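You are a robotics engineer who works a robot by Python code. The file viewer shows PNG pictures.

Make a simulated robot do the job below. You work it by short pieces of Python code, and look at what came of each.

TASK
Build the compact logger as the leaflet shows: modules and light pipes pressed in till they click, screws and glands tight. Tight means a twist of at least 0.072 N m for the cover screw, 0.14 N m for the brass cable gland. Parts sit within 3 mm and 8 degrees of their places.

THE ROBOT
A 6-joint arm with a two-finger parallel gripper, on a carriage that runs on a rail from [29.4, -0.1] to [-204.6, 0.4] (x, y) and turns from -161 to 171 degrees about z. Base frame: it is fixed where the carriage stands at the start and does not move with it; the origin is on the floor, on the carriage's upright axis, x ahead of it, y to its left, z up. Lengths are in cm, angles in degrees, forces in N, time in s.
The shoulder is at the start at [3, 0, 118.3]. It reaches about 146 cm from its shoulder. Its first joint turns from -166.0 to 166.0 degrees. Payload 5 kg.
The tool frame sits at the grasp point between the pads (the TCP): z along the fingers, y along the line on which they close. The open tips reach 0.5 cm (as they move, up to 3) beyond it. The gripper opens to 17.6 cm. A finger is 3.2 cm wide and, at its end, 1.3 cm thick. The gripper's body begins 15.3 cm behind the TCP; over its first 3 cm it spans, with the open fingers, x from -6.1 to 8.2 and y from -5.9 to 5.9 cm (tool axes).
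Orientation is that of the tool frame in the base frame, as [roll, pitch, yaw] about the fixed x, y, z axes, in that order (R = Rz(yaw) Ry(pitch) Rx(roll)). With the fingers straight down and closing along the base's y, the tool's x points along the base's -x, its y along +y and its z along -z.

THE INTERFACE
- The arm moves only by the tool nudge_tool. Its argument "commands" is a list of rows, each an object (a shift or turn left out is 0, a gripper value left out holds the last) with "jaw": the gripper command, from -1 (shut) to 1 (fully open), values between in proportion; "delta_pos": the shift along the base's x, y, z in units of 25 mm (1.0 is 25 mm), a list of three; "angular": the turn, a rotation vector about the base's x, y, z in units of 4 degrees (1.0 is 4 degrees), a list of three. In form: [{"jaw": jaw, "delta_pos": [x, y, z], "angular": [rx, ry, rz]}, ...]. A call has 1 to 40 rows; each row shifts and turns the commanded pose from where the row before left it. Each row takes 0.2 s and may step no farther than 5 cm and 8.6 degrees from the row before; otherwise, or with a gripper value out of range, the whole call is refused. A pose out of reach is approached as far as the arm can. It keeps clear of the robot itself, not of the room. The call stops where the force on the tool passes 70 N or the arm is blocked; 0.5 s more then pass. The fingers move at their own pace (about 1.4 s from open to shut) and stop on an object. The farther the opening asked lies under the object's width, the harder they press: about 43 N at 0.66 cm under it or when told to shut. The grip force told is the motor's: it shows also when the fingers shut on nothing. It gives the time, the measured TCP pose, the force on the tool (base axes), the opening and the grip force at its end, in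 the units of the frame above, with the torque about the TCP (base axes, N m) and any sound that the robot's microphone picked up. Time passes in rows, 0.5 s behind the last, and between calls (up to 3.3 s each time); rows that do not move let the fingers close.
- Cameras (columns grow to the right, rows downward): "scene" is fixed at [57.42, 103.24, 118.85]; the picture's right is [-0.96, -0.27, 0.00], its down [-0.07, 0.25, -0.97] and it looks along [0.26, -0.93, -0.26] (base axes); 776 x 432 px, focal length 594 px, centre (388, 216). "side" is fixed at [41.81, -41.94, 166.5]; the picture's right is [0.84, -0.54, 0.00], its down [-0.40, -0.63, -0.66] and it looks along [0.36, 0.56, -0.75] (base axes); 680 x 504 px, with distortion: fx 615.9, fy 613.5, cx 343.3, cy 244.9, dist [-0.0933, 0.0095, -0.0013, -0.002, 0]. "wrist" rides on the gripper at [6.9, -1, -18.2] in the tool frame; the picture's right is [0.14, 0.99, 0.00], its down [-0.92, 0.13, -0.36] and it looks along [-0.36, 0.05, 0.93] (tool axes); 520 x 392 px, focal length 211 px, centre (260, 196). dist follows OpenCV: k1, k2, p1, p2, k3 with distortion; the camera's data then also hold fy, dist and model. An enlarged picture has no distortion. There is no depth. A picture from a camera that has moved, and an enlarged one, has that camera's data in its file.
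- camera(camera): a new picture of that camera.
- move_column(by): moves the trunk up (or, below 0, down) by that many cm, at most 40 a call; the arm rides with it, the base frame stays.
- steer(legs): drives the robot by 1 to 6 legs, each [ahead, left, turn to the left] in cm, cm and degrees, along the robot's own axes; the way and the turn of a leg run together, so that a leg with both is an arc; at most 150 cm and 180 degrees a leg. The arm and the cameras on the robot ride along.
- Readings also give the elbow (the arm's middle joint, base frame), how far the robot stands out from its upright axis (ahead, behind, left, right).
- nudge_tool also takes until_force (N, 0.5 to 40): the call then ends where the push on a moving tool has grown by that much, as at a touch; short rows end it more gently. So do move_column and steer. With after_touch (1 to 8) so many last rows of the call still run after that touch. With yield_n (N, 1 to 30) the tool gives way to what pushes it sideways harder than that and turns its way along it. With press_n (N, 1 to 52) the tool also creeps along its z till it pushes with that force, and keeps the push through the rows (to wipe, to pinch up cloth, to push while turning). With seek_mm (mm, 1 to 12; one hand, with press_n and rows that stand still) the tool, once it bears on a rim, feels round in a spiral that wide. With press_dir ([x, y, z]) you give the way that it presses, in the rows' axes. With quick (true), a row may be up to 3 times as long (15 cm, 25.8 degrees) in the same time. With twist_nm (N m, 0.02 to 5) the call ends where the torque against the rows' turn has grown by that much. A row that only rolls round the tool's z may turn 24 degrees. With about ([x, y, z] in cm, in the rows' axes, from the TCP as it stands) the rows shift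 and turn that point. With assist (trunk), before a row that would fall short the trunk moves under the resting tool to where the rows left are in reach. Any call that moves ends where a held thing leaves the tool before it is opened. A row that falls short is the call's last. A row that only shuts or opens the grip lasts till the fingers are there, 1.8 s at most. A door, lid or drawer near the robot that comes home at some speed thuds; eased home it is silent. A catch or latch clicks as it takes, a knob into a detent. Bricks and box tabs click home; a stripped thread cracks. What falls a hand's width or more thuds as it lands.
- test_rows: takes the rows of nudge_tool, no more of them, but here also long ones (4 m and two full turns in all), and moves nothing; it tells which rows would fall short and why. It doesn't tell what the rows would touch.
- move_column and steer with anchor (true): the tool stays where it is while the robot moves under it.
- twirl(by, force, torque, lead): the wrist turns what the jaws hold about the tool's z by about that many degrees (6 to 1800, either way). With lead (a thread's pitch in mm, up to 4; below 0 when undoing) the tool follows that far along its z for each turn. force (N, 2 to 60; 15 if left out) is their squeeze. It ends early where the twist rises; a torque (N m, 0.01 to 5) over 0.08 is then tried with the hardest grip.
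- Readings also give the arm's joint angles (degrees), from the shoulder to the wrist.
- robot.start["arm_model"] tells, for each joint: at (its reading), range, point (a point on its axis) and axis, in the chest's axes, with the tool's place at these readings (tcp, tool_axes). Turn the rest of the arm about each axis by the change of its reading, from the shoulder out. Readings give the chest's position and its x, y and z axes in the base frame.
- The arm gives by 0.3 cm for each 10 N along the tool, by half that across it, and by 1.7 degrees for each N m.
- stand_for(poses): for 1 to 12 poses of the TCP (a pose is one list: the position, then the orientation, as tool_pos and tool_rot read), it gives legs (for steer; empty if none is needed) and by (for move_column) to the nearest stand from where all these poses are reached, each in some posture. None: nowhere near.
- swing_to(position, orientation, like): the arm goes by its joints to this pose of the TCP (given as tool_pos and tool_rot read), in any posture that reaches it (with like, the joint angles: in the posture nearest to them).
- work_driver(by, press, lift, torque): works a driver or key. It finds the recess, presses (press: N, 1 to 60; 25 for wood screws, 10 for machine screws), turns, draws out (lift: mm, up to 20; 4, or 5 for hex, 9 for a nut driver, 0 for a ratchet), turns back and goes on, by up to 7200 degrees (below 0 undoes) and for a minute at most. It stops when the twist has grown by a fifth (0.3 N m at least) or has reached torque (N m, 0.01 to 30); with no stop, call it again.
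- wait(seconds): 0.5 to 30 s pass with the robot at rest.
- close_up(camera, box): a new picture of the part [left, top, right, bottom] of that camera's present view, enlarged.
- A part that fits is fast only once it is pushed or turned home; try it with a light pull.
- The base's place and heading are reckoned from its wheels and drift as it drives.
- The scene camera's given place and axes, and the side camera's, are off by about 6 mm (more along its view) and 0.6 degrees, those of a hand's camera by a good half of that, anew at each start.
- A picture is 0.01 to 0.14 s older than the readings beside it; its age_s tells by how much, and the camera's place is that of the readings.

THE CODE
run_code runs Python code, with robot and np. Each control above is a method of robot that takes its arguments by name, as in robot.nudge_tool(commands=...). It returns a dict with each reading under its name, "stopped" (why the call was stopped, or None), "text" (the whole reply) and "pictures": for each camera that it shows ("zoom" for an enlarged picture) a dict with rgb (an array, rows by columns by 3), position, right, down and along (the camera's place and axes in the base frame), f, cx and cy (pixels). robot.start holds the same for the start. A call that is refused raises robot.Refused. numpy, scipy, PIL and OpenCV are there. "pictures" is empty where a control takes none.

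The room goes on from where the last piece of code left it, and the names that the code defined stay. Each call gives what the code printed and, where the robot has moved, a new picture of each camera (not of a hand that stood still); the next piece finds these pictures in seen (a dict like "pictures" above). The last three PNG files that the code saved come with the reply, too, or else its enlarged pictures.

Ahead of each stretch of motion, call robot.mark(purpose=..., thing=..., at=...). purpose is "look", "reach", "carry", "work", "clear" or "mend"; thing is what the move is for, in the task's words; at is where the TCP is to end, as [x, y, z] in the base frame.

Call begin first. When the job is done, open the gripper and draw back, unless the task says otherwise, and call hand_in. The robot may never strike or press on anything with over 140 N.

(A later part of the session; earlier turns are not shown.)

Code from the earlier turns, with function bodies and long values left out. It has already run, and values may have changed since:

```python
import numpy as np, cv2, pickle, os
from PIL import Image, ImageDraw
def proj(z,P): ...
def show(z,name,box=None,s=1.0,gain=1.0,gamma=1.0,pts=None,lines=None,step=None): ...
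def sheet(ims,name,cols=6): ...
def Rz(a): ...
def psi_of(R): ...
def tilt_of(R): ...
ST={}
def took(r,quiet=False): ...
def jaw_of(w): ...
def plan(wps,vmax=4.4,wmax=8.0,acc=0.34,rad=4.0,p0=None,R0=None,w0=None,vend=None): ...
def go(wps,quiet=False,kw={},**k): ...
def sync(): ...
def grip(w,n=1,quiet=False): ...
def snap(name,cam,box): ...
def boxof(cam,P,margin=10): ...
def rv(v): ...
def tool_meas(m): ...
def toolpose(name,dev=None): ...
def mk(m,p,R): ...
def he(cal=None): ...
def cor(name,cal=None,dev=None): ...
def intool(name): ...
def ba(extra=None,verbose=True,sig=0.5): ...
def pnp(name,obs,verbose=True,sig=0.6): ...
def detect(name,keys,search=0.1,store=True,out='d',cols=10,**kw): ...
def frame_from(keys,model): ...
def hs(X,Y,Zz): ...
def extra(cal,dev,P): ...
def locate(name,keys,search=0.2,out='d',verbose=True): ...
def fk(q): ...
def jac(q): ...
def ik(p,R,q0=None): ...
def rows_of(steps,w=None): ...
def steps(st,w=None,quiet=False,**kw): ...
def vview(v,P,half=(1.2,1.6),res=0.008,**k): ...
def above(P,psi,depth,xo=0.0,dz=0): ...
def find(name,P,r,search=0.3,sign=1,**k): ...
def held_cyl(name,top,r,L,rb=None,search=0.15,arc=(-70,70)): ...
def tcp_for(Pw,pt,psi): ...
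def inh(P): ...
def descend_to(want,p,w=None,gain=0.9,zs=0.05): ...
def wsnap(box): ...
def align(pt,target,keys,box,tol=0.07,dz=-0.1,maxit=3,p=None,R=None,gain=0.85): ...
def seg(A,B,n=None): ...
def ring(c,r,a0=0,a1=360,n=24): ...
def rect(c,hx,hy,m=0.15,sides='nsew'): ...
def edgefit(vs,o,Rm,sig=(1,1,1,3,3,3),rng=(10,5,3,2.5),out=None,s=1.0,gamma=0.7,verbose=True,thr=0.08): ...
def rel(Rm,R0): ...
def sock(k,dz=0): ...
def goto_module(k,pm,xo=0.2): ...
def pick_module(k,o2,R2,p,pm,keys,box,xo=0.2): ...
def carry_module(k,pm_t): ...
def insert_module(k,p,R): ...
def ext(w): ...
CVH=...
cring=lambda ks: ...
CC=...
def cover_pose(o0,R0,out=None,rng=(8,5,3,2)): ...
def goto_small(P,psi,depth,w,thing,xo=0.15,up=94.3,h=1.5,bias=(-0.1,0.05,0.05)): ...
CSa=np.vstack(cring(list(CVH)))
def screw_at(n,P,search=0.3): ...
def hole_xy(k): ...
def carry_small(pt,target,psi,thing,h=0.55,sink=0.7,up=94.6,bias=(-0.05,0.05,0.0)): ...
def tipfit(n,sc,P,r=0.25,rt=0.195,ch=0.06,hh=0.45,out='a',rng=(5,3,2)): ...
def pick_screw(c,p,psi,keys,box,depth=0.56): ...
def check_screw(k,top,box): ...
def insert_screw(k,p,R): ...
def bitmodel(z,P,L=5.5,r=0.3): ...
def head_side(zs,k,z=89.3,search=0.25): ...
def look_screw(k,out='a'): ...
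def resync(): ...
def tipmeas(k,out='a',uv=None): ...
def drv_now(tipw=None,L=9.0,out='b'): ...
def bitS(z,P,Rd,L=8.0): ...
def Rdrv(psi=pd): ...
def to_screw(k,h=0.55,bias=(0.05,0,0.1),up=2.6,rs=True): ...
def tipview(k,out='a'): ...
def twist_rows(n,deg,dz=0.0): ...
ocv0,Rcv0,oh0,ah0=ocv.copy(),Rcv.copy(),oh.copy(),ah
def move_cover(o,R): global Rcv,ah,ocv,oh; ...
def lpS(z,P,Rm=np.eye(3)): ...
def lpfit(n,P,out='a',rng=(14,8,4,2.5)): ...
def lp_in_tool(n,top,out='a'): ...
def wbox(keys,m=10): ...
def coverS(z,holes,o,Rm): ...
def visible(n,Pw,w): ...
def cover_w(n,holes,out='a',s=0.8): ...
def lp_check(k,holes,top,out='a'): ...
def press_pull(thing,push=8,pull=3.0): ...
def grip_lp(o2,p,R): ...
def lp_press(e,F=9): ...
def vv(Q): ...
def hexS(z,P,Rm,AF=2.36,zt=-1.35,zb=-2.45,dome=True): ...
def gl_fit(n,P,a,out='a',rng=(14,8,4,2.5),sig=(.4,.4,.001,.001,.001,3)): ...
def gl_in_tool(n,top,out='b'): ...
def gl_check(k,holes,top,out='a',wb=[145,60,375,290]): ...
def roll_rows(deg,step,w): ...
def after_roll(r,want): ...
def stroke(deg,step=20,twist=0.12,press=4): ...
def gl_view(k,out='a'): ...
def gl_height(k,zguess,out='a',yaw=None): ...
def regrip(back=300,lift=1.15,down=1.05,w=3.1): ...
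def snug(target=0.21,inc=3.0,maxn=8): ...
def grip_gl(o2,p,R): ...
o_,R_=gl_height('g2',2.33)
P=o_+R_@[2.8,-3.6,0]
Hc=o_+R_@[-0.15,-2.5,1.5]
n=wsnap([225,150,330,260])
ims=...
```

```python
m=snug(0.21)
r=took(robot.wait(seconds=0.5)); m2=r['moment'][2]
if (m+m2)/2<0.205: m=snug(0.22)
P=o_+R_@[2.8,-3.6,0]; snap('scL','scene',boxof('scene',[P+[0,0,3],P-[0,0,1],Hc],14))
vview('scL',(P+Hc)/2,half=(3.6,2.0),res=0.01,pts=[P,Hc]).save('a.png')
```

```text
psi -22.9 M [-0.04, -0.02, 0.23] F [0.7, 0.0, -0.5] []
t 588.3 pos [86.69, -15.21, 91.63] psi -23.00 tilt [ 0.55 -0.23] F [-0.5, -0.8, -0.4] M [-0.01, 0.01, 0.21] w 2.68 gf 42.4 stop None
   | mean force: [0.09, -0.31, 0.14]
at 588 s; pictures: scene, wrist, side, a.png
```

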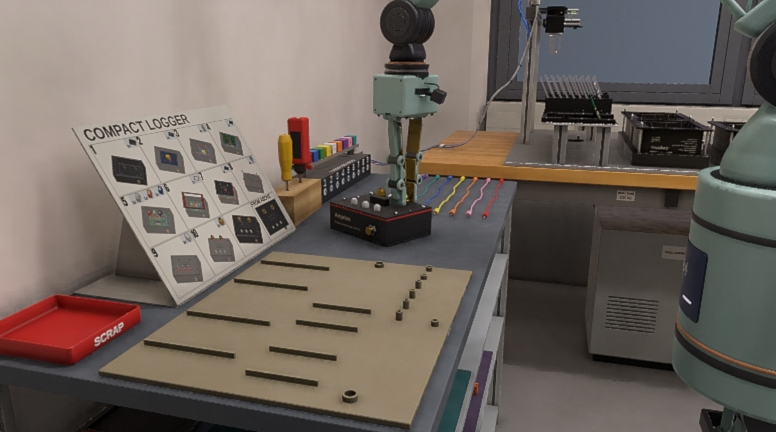

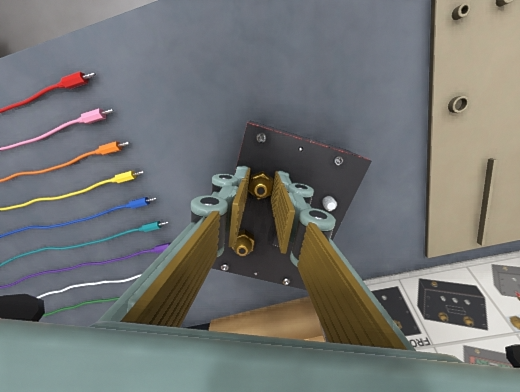

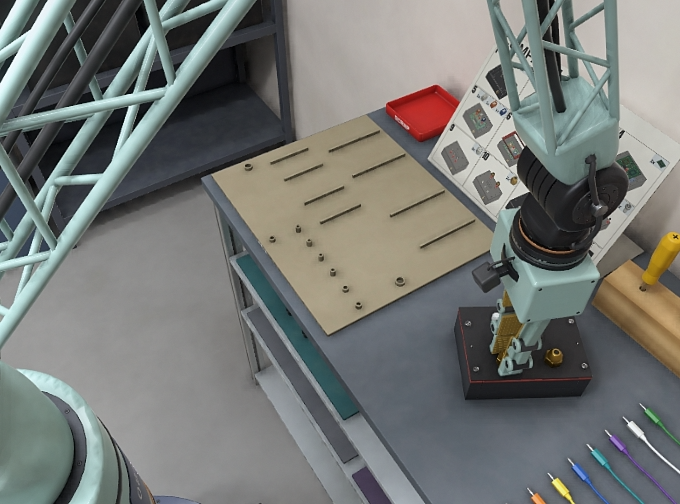

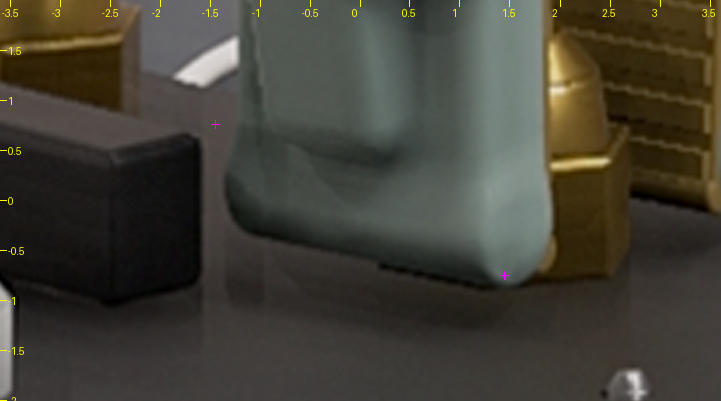

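```python
robot.mark(purpose='clear',thing='brass cable gland',at=[91.0,-14.5,107.0])
grip(3.05)
sync(); ST['cR']=ST['R'].copy(); c=ST['cp']
go([(np.r_[c[:2],97.0],None,3.05),([91.0,-14.5,107.0],ST['cpsi'],8.0)],rad=2.0,vend=0.5)
snap('sdF','side',[445,280,610,400]); snap('scF','scene',[320,175,440,246]); n=wsnap([190,90,340,240])
o_,R_=edgefit([(cor('sdF'),CSa),(cor('scF'),CC)],o_,R_,sig=(.3,.3,.1,.3,.3,2),out=None,rng=(8,5,3,2.5)); print((o_-ocv0).round(3),rel(R_,Rcv0).round(2))
show(cor('sdF'),'a',s=1.0,gamma=0.7); show(cor('scF'),'b',s=1.5,gamma=0.7); show(cor(n),'c',s=1.0,gamma=0.7)
```

```text
t 589.0 pos [86.69, -15.2, 91.63] psi -23.40 tilt [ 0.55 -0.24] F [-0.2, -1.3, 0.3] M [-0.04, 0.01, -0.03] w 3.05 gf 0.0 stop None
   | mean force: [-0.31, -0.26, 0.16] | joints allow a turn about the tool's z of: [160.0, -180.0]
t 590.9 pos [91.04, -14.61, 107.1] psi -23.50 tilt [0.04 0.09] F [-1.0, 0.6, -0.2] M [-0.04, -0.03, 0.0] w 8.0 gf 0.0 stop None
   | joints allow a turn about the tool's z of: [160.0, -180.0]
   rows 8 meas-cmd [ 0.04 -0.11  0.1 ]
edgefit dx [ 0.005 -0.001 -0.002 -0.014 -0.013 -0.014] [(215, 0.97), (312, 0.01)]
[-0.191 -0.033 -0.016] [-0.03  0.02 -2.07]
at 591 s; pictures: scene, wrist, side, a.png, b.png, c.png
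```

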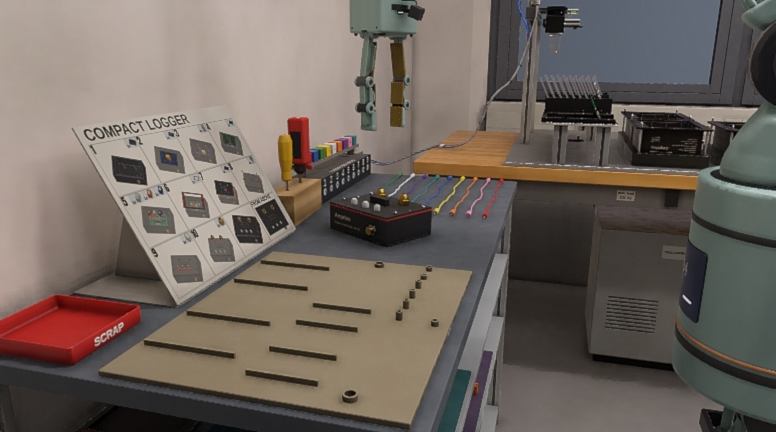

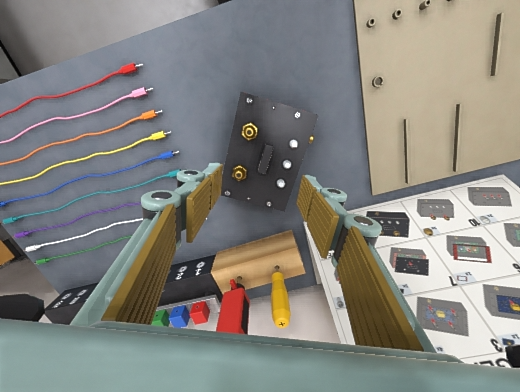

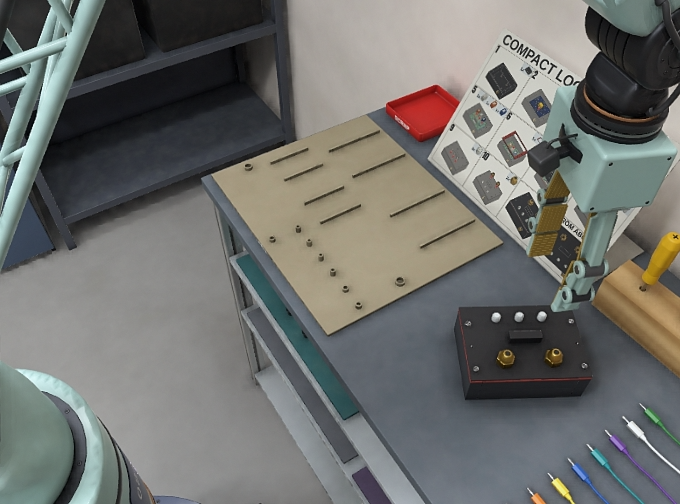

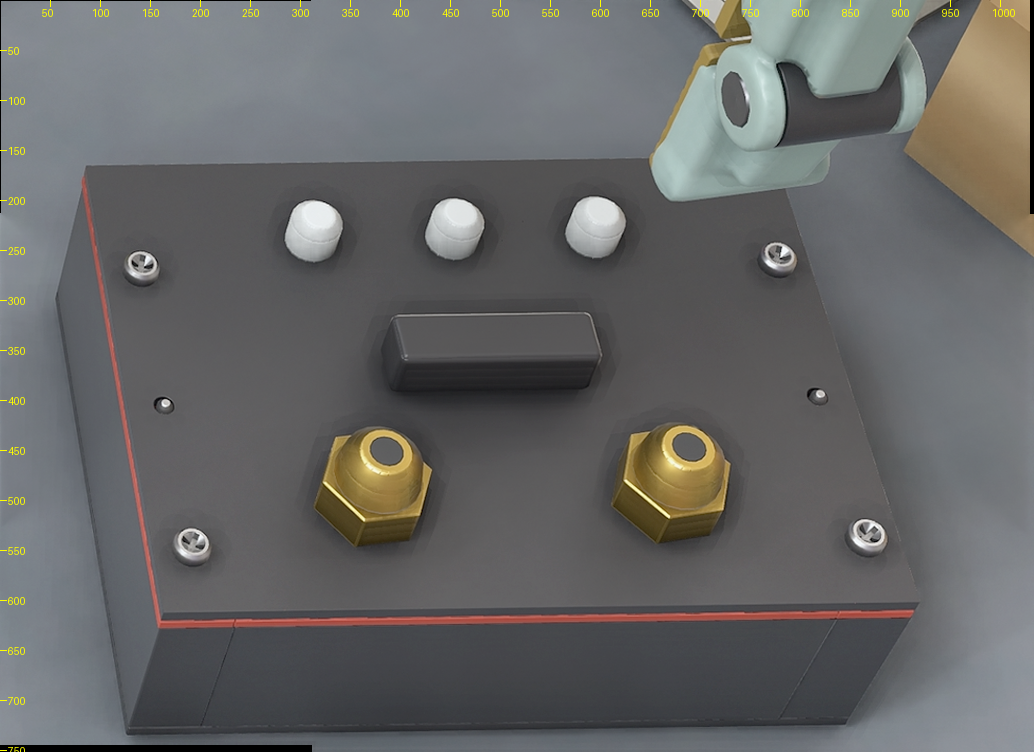

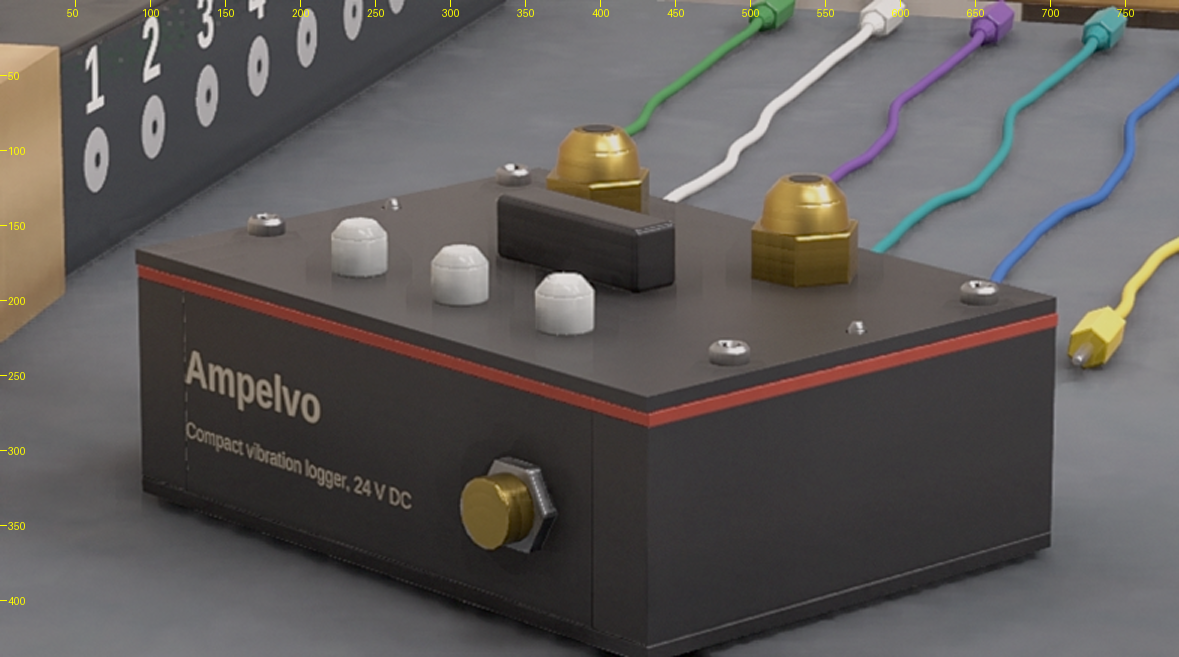

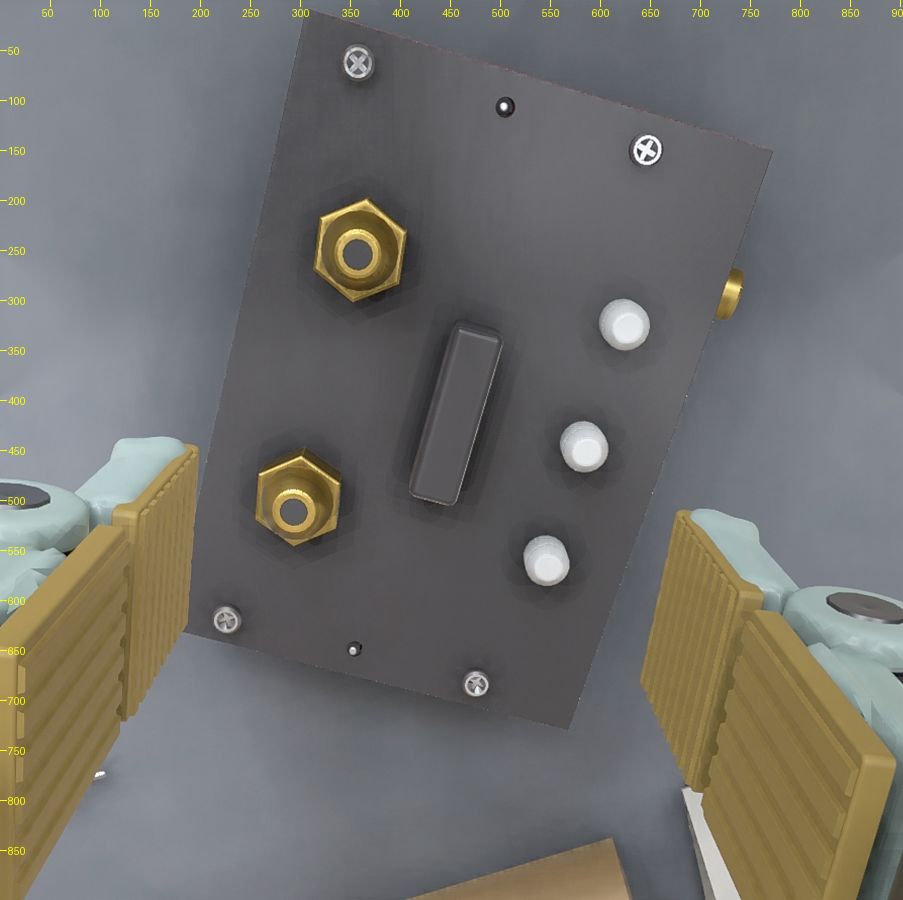

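```python
zc,zs,zw=cor('scF'),cor('sdF'),cor(n)
ims=[]
for k in ['h1','h2','h3','h4']:
    P=o_+R_@[CVH[k][0],CVH[k][1],0.0]
    d=zc['position']-P; a=np.degrees(np.arctan2(d[1],d[0])); e=Rz(a)[:,1]
    Sc=np.vstack([ring((0,0,0.02),0.45,a-55,a+55,n=24),seg(e*.45+[0,0,0.05],e*.45+[0,0,0.25],n=5),seg(-e*.45+[0,0,0.05],-e*.45+[0,0,0.25],n=5),ring((0,0,0.41),0.35,a+135,a+225,n=16)])
    Ss=ring((0,0,0.41),0.285,n=36)
    o,_=edgefit([(zc,Sc),(zs,Ss)],P,np.eye(3),sig=(.1,.1,.1,.001,.001,.001),rng=(3,2,1.5),out='t_'+k,s=4,thr=0.04,verbose=False)
    ims.append(Image.open('t_'+k+'.png')); print(k,((o-P)@R_).round(3))
for k in ['g1','g2']:
    P=o_+R_@[CVH[k][0],CVH[k][1],2.3]
    o,_=edgefit([(zs,ring((0,0,0),0.395,n=32)),(zc,ring((0,0,0),0.395,n=32))],P,np.eye(3),sig=(.1,.1,.2,.001,.001,.001),rng=(4,2.5,2),verbose=False); print(k,((o-P)@R_+[0,0,2.3]).round(3))
for k in ['l1','l2','l3']:
    P=o_+R_@[CVH[k][0],CVH[k][1],1.25]
    o,_=edgefit([(zs,lpS(zs,P)),(zc,lpS(zc,P)[22:44])],P,np.eye(3),sig=(.1,.1,.2,.001,.001,.001),rng=(4,2.5,2),verbose=False); print(k,((o-P)@R_+[0,0,1.25]).round(3))
sheet(ims,'a',2)
snap('scR','scene',[262,100,342,230]); show(cor('scR'),'b',s=0.7,gamma=0.7)
```

```text
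h1 [ 0.04   0.014 -0.005]
h2 [-0.003 -0.035  0.005]
h3 [0.044 0.006 0.002]
h4 [0.034 0.008 0.002]
g1 [-0.012  0.006  2.338]
g2 [-0.023  0.001  2.329]
l1 [-0.017  0.     1.237]
l2 [-0.018 -0.005  1.236]
l3 [-0.021 -0.007  1.234]
at 591 s; pictures: t_h4.png, a.png, b.png
```

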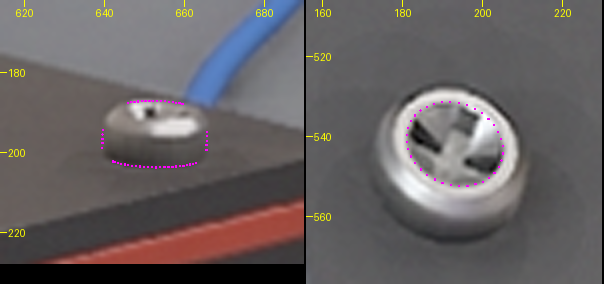

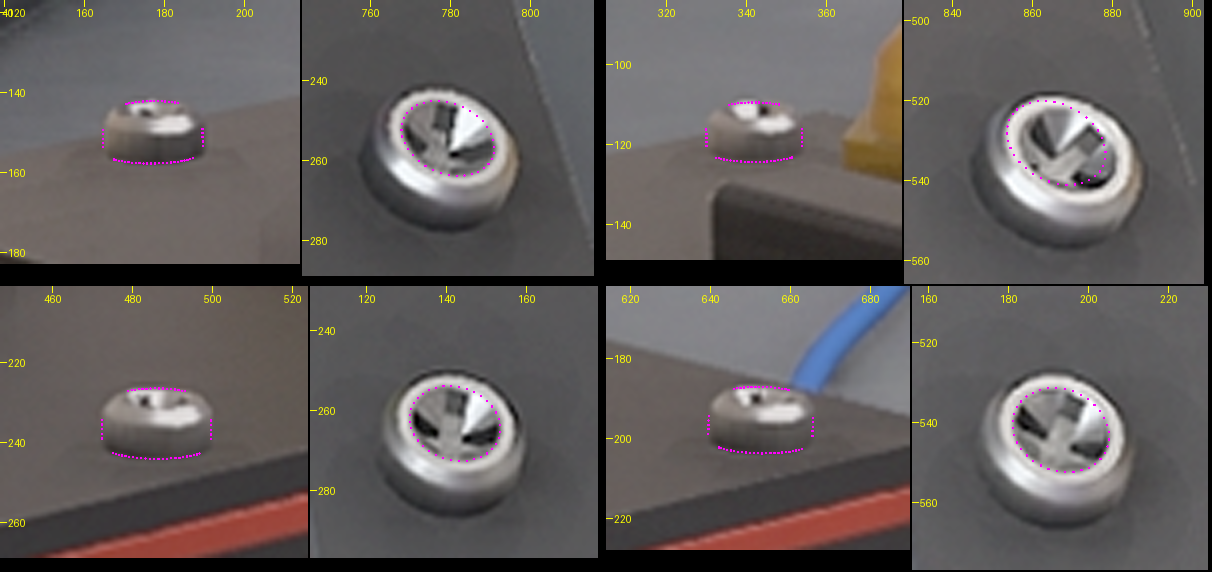

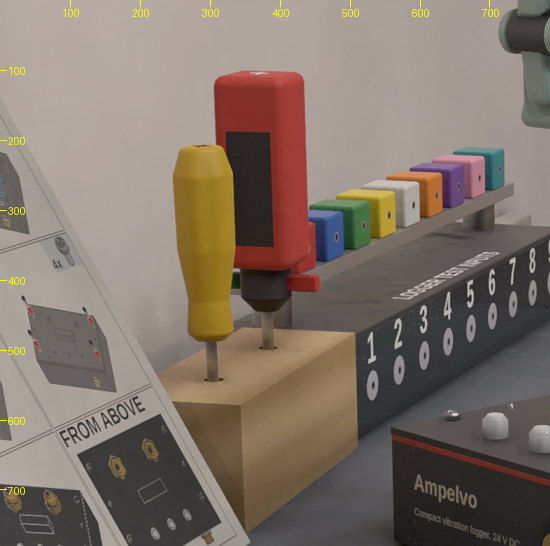

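Request:
hand_in()

```text
Handed in.
```

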